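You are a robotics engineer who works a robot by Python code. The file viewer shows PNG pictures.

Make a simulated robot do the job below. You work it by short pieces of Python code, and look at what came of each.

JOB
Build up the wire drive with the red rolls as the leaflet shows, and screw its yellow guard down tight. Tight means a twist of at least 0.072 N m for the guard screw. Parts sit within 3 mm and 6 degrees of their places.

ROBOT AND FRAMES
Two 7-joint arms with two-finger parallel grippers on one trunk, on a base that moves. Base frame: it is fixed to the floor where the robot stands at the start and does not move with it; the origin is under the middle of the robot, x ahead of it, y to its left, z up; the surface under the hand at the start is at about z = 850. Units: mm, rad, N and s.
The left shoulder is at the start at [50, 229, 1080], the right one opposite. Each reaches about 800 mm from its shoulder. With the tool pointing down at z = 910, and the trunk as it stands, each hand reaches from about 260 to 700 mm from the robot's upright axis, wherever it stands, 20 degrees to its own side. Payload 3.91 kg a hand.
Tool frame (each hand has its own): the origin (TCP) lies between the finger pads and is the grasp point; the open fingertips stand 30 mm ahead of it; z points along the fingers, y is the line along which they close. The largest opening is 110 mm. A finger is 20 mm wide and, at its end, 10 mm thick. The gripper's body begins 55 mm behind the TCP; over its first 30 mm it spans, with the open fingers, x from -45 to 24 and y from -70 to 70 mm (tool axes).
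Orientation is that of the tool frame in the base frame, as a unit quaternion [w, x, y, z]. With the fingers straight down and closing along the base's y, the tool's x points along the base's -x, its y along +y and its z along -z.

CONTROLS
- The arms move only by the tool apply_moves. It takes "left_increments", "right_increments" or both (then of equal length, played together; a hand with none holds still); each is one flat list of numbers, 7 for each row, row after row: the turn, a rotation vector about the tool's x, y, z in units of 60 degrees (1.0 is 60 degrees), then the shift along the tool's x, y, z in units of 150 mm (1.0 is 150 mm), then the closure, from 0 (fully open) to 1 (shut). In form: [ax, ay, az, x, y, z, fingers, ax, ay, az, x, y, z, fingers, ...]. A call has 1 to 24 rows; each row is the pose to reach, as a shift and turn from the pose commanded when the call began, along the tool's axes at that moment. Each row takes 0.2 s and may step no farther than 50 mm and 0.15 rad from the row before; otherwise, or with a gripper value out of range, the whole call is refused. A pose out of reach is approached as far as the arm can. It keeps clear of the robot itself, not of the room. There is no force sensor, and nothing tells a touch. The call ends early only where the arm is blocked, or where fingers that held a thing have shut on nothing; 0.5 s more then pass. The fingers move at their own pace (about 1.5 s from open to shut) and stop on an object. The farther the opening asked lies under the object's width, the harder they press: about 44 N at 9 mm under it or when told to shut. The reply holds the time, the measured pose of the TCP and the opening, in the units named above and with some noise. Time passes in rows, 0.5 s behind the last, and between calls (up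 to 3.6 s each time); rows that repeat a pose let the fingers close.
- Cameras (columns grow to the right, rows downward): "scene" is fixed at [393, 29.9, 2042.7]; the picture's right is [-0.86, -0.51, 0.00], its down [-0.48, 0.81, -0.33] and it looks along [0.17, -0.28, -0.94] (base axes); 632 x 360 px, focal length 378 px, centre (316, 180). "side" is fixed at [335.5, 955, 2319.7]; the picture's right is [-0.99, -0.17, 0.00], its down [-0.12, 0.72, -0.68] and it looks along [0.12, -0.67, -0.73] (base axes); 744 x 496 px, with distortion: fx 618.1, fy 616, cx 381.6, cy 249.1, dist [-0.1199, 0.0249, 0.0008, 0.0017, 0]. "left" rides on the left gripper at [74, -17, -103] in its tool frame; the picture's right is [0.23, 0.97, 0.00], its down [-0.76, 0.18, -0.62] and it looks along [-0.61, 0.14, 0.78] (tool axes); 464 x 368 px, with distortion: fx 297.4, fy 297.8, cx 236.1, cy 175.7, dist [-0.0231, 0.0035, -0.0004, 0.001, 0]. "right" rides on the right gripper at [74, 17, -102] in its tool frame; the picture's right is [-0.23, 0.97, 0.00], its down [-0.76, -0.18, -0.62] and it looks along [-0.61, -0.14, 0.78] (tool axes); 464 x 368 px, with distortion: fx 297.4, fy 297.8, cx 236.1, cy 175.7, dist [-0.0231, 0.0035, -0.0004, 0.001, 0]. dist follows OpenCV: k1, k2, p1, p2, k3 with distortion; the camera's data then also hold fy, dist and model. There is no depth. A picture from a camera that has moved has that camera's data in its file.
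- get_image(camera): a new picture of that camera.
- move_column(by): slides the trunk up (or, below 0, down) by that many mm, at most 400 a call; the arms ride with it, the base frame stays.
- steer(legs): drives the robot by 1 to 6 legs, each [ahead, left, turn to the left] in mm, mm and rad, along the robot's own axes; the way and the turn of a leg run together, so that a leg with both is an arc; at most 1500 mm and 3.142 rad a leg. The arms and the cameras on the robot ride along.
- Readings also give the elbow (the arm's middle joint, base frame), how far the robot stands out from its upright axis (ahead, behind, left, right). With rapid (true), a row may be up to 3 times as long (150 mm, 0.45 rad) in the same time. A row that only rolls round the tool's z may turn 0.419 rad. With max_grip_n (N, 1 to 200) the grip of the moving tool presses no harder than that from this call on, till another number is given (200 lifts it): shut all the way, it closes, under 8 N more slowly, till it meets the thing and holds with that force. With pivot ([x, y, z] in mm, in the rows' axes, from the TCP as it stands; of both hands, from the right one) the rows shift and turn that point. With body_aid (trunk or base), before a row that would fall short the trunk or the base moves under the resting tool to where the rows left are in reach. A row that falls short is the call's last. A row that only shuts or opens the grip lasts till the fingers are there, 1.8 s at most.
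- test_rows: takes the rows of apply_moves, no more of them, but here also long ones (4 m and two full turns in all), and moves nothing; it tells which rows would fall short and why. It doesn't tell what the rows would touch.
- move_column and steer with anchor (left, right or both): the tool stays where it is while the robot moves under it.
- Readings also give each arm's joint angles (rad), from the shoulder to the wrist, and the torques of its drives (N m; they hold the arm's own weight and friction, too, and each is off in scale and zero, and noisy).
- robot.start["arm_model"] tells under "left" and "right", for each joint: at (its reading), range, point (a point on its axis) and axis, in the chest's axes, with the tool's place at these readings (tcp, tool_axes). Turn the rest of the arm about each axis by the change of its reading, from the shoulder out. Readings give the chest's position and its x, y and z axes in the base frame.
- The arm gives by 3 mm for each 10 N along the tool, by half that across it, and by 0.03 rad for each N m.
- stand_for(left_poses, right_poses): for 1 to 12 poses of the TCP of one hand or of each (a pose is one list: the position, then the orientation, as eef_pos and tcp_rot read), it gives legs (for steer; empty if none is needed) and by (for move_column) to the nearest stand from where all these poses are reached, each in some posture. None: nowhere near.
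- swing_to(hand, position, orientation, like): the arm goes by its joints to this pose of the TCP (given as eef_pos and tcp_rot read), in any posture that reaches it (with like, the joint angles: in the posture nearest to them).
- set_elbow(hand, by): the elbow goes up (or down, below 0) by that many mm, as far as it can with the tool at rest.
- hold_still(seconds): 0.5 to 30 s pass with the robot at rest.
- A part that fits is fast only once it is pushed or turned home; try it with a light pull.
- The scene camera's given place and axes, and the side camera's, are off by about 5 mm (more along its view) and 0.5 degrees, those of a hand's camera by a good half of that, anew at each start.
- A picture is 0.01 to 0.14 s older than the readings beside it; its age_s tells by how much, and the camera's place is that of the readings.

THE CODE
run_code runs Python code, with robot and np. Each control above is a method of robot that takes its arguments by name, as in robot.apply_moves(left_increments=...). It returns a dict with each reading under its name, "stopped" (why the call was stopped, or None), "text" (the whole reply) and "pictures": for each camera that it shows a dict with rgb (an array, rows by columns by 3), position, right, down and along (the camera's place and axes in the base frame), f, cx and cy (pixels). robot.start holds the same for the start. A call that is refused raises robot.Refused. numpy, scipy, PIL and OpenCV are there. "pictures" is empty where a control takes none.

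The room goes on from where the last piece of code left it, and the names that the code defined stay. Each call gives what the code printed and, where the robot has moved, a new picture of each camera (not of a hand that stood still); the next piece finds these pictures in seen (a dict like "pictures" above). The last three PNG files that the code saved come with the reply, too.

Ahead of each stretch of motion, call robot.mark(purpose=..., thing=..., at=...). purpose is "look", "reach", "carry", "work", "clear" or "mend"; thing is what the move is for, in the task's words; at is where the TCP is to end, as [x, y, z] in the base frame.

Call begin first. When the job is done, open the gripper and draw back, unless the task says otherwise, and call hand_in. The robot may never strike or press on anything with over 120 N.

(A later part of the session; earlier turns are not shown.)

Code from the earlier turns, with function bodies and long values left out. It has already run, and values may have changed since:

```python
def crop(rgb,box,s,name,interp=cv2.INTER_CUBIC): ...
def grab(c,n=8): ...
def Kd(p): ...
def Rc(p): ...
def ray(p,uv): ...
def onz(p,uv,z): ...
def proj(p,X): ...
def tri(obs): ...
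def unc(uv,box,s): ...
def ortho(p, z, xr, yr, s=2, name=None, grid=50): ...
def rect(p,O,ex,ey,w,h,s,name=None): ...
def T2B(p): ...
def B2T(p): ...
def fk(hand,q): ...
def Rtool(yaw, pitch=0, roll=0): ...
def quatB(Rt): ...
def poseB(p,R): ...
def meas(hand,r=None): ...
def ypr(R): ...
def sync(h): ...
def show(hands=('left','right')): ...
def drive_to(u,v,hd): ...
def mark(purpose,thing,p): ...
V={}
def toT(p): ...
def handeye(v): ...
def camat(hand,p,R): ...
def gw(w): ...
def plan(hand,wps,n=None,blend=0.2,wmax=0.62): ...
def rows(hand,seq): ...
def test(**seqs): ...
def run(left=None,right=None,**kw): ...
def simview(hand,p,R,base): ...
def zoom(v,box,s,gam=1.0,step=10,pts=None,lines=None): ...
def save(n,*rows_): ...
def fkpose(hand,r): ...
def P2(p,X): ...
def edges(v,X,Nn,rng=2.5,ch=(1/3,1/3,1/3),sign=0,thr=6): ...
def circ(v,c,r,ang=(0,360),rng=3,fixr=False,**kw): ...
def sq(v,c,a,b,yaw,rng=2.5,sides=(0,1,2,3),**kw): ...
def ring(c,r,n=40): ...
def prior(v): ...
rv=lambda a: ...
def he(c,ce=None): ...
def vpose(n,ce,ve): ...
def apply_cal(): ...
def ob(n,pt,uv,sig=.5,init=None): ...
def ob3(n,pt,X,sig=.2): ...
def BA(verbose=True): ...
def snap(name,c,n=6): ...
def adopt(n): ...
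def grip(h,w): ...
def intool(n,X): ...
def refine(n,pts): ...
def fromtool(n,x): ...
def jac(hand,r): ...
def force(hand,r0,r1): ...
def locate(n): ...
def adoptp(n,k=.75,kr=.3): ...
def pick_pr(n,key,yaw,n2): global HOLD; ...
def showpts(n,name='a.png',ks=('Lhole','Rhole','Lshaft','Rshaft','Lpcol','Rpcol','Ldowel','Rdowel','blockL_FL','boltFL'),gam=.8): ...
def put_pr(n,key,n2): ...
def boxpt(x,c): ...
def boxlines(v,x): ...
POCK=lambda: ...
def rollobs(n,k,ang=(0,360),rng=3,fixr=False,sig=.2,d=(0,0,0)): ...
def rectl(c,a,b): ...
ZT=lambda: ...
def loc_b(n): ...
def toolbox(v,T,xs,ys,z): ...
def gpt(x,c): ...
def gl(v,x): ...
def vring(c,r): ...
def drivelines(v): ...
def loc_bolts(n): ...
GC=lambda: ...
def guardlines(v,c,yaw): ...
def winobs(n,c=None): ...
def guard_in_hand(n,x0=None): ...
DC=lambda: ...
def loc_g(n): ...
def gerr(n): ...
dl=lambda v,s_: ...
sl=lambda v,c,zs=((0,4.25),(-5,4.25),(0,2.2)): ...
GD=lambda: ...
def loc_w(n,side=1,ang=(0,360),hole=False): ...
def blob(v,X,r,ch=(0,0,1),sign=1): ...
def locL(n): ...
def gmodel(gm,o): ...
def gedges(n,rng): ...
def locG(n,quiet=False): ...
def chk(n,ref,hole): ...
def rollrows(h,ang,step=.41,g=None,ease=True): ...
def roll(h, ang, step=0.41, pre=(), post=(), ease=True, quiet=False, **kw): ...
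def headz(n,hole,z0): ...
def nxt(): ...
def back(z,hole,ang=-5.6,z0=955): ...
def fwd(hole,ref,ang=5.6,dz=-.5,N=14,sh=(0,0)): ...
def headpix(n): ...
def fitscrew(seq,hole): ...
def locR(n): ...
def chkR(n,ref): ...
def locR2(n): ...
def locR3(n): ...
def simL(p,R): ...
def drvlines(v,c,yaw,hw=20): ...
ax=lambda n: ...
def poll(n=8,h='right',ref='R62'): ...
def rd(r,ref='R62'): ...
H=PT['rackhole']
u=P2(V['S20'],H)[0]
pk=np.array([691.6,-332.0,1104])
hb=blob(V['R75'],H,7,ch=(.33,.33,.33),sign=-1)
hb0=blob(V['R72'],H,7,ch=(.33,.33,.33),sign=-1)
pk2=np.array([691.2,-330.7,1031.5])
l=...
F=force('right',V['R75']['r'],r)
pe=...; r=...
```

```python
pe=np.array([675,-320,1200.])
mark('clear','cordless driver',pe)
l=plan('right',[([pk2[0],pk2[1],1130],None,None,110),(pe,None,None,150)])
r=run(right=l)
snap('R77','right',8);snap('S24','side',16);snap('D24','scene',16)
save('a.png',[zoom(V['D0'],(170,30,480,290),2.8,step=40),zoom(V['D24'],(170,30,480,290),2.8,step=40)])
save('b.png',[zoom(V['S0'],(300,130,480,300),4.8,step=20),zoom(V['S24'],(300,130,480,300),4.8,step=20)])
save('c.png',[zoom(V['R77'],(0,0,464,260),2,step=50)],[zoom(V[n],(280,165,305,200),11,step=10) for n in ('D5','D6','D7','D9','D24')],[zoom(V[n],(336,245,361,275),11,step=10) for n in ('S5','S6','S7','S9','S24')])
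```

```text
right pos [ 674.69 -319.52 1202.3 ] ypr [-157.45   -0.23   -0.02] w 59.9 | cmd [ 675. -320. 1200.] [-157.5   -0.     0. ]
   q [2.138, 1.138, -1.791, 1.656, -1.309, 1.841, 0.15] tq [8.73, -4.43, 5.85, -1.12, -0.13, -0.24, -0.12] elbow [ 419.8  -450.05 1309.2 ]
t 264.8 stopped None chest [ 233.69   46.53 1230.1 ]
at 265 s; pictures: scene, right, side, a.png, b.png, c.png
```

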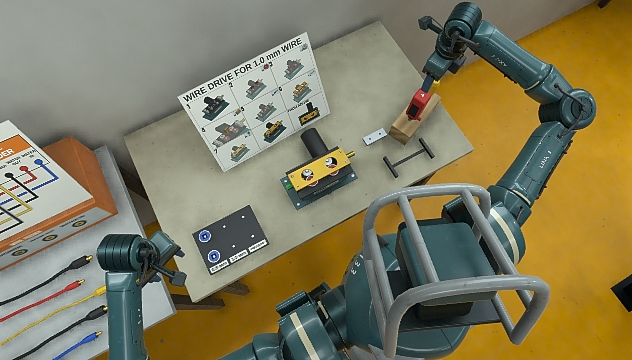

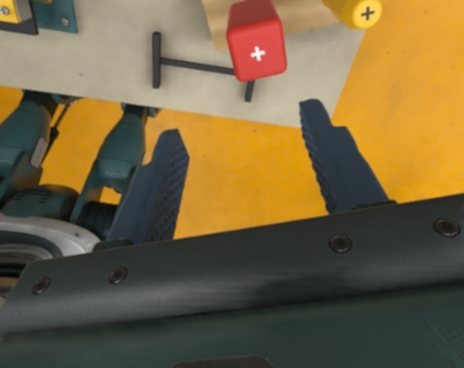

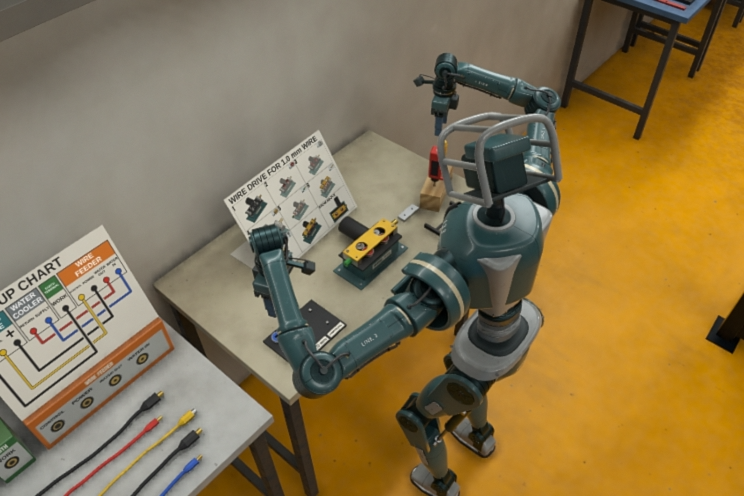

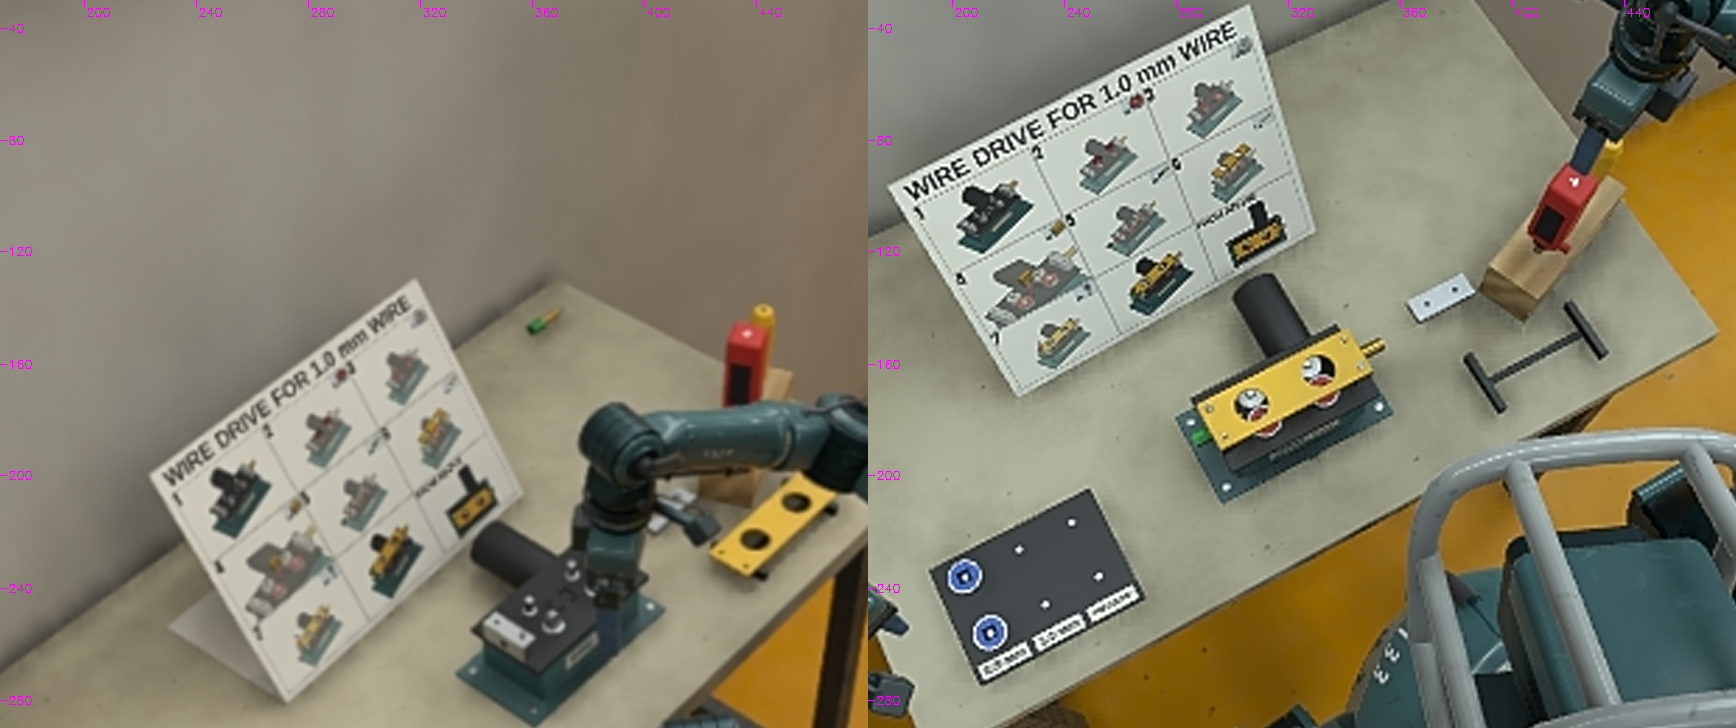

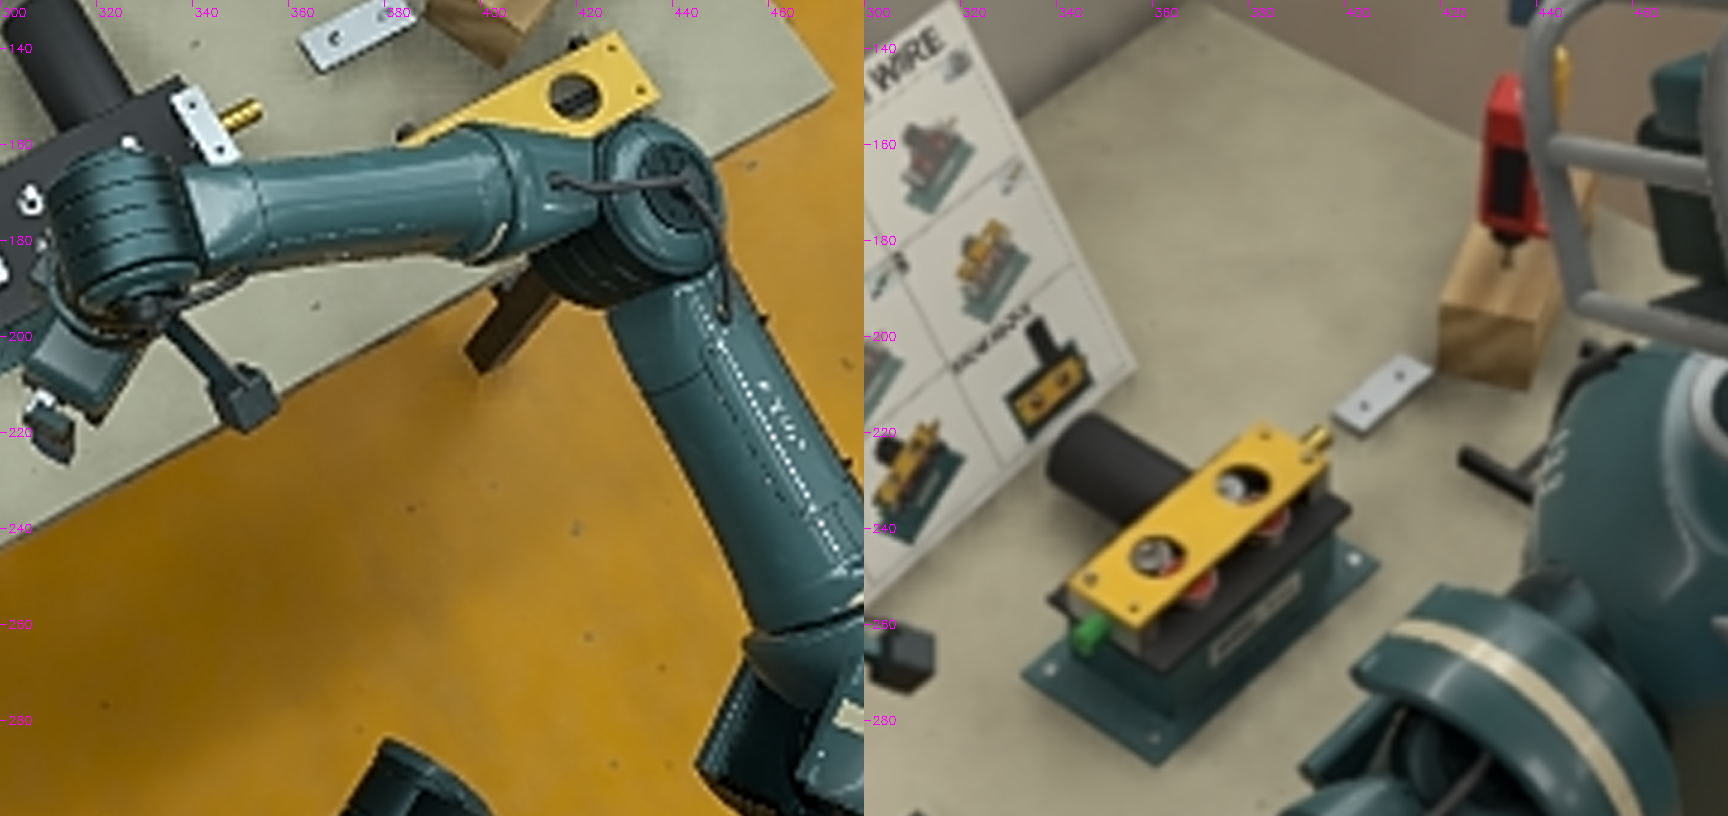

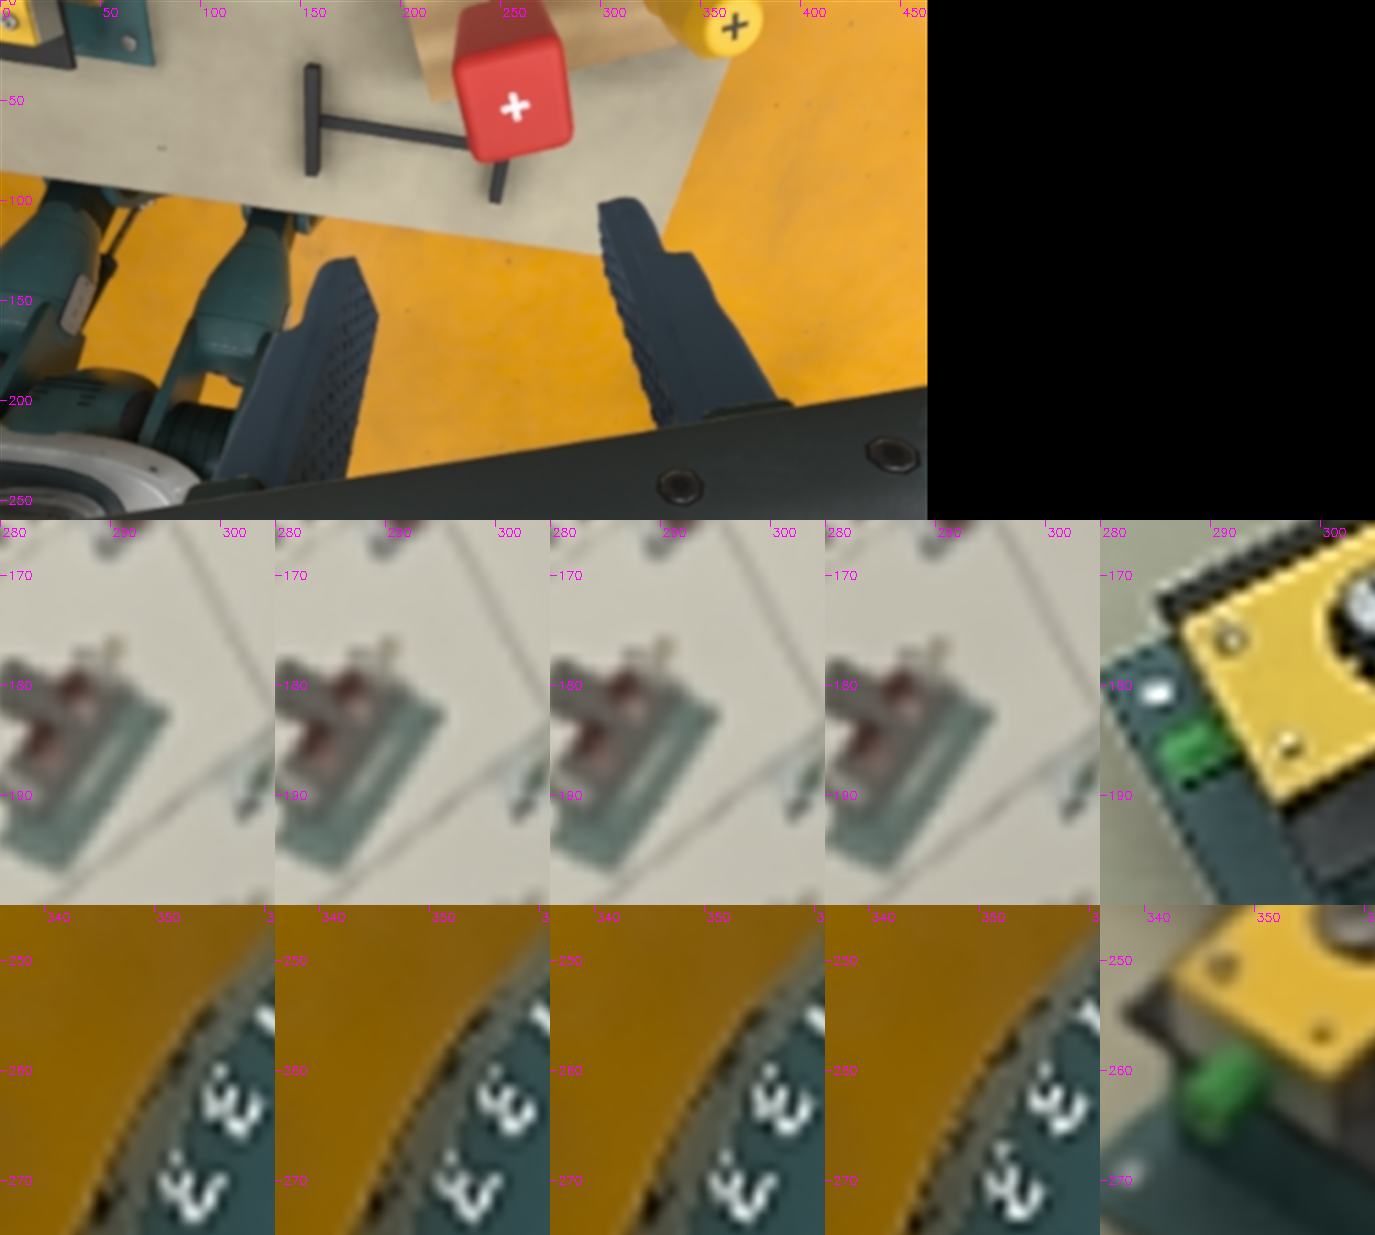

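```python
save('a.png',[zoom(V['S0'],(0,0,632,360),1.4,step=0),zoom(V['D24'],(0,0,632,360),1.4,step=0)],[zoom(V['S0'],(385,65,455,150),6,step=0),zoom(V['S6'],(385,65,455,150),6,step=0),zoom(V['D24'],(385,65,455,150),6,step=0)])
save('c.png',[zoom(V[n],(280,165,305,200),11,step=10) for n in ('S5','S6','S7','S9','D24')],[zoom(V[n],(336,245,361,275),11,step=10) for n in ('D5','D6','D7','D9','S24')])
for n in ('D5','D6','D7','D8','D9','S24'):
    I=V[n]['rgb'][252:272,338:356].astype(float);g=np.clip(I[...,1]-np.maximum(I[...,0],I[...,2])-15,0,None);yy,xx=np.mgrid[252:272,338:356]
    if g.sum()>0: print(n,round((g*xx).sum()/g.sum(),2),round((g*yy).sum()/g.sum(),2),round(g.sum()))
```

```text
D5 347.11 261.47 1278
D6 347.09 261.52 1264
D7 347.07 261.52 1255
D8 347.08 261.52 1265
D9 347.13 261.6 1158
S24 347.11 261.49 1285
at 265 s; pictures: a.png, c.png
```

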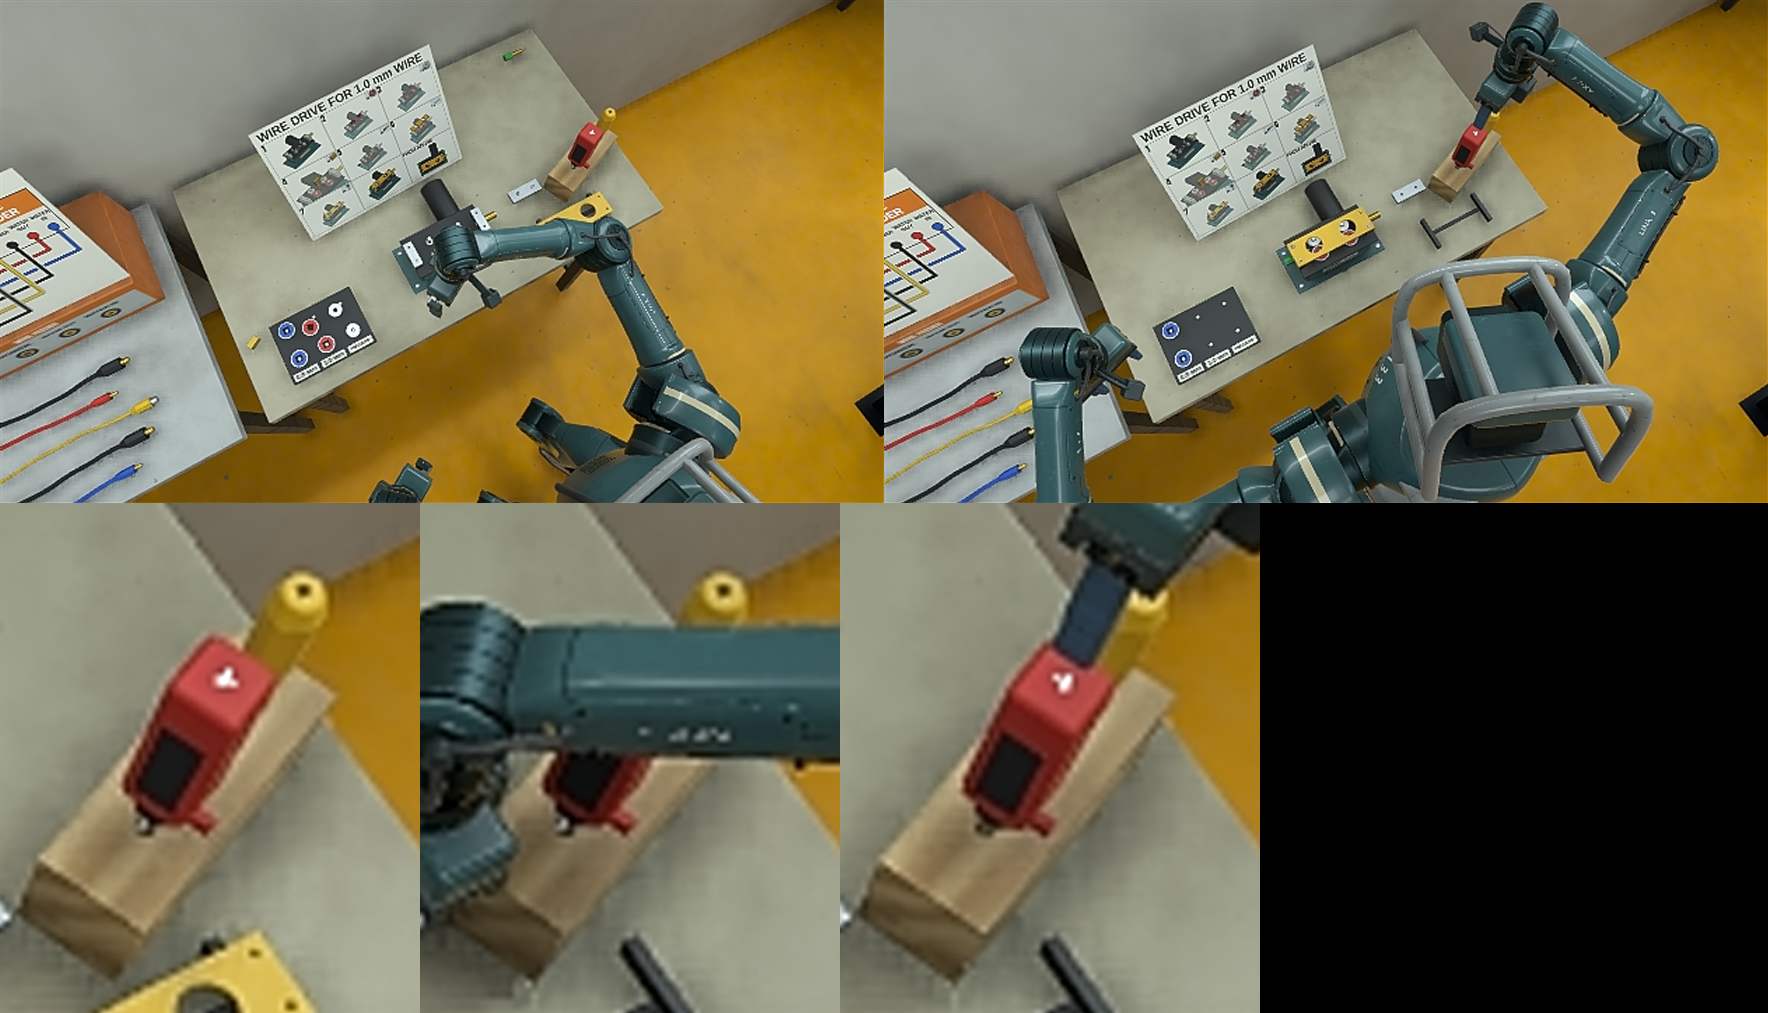

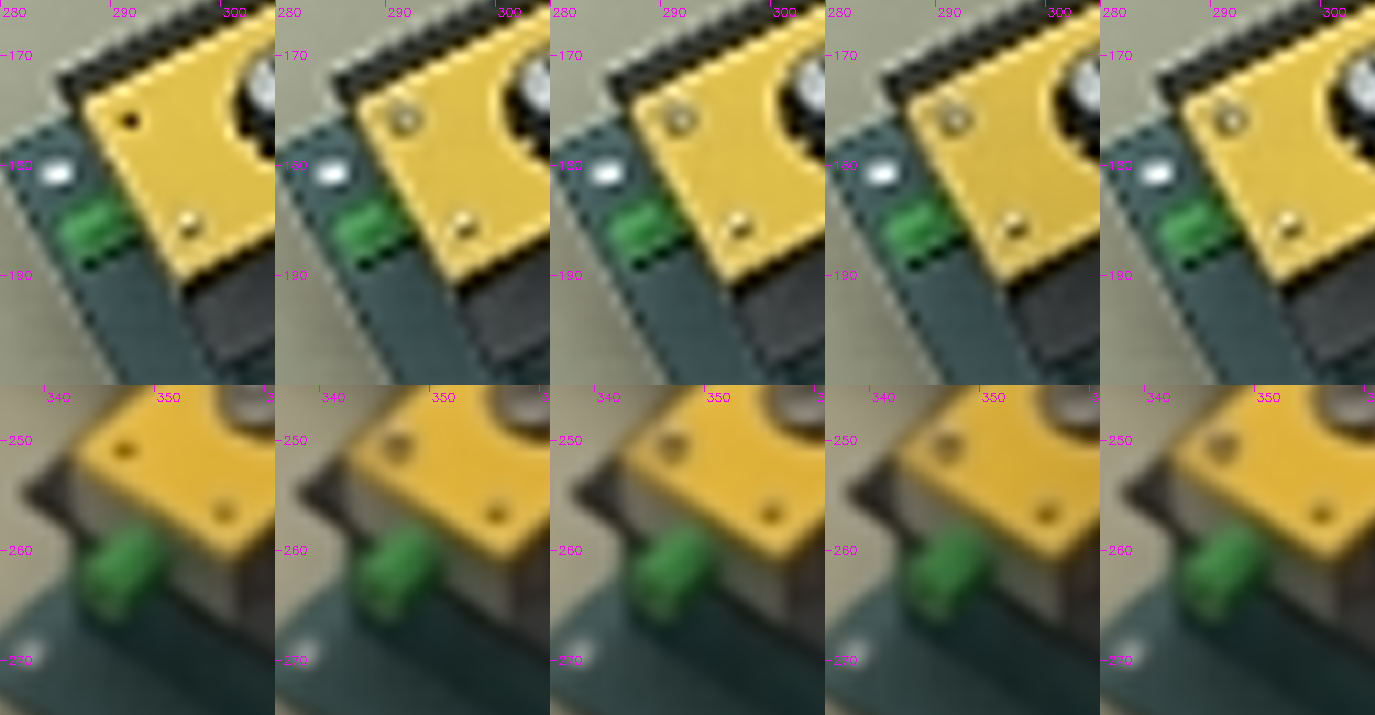

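Request:
hand_in()

```text
Handed in.
```

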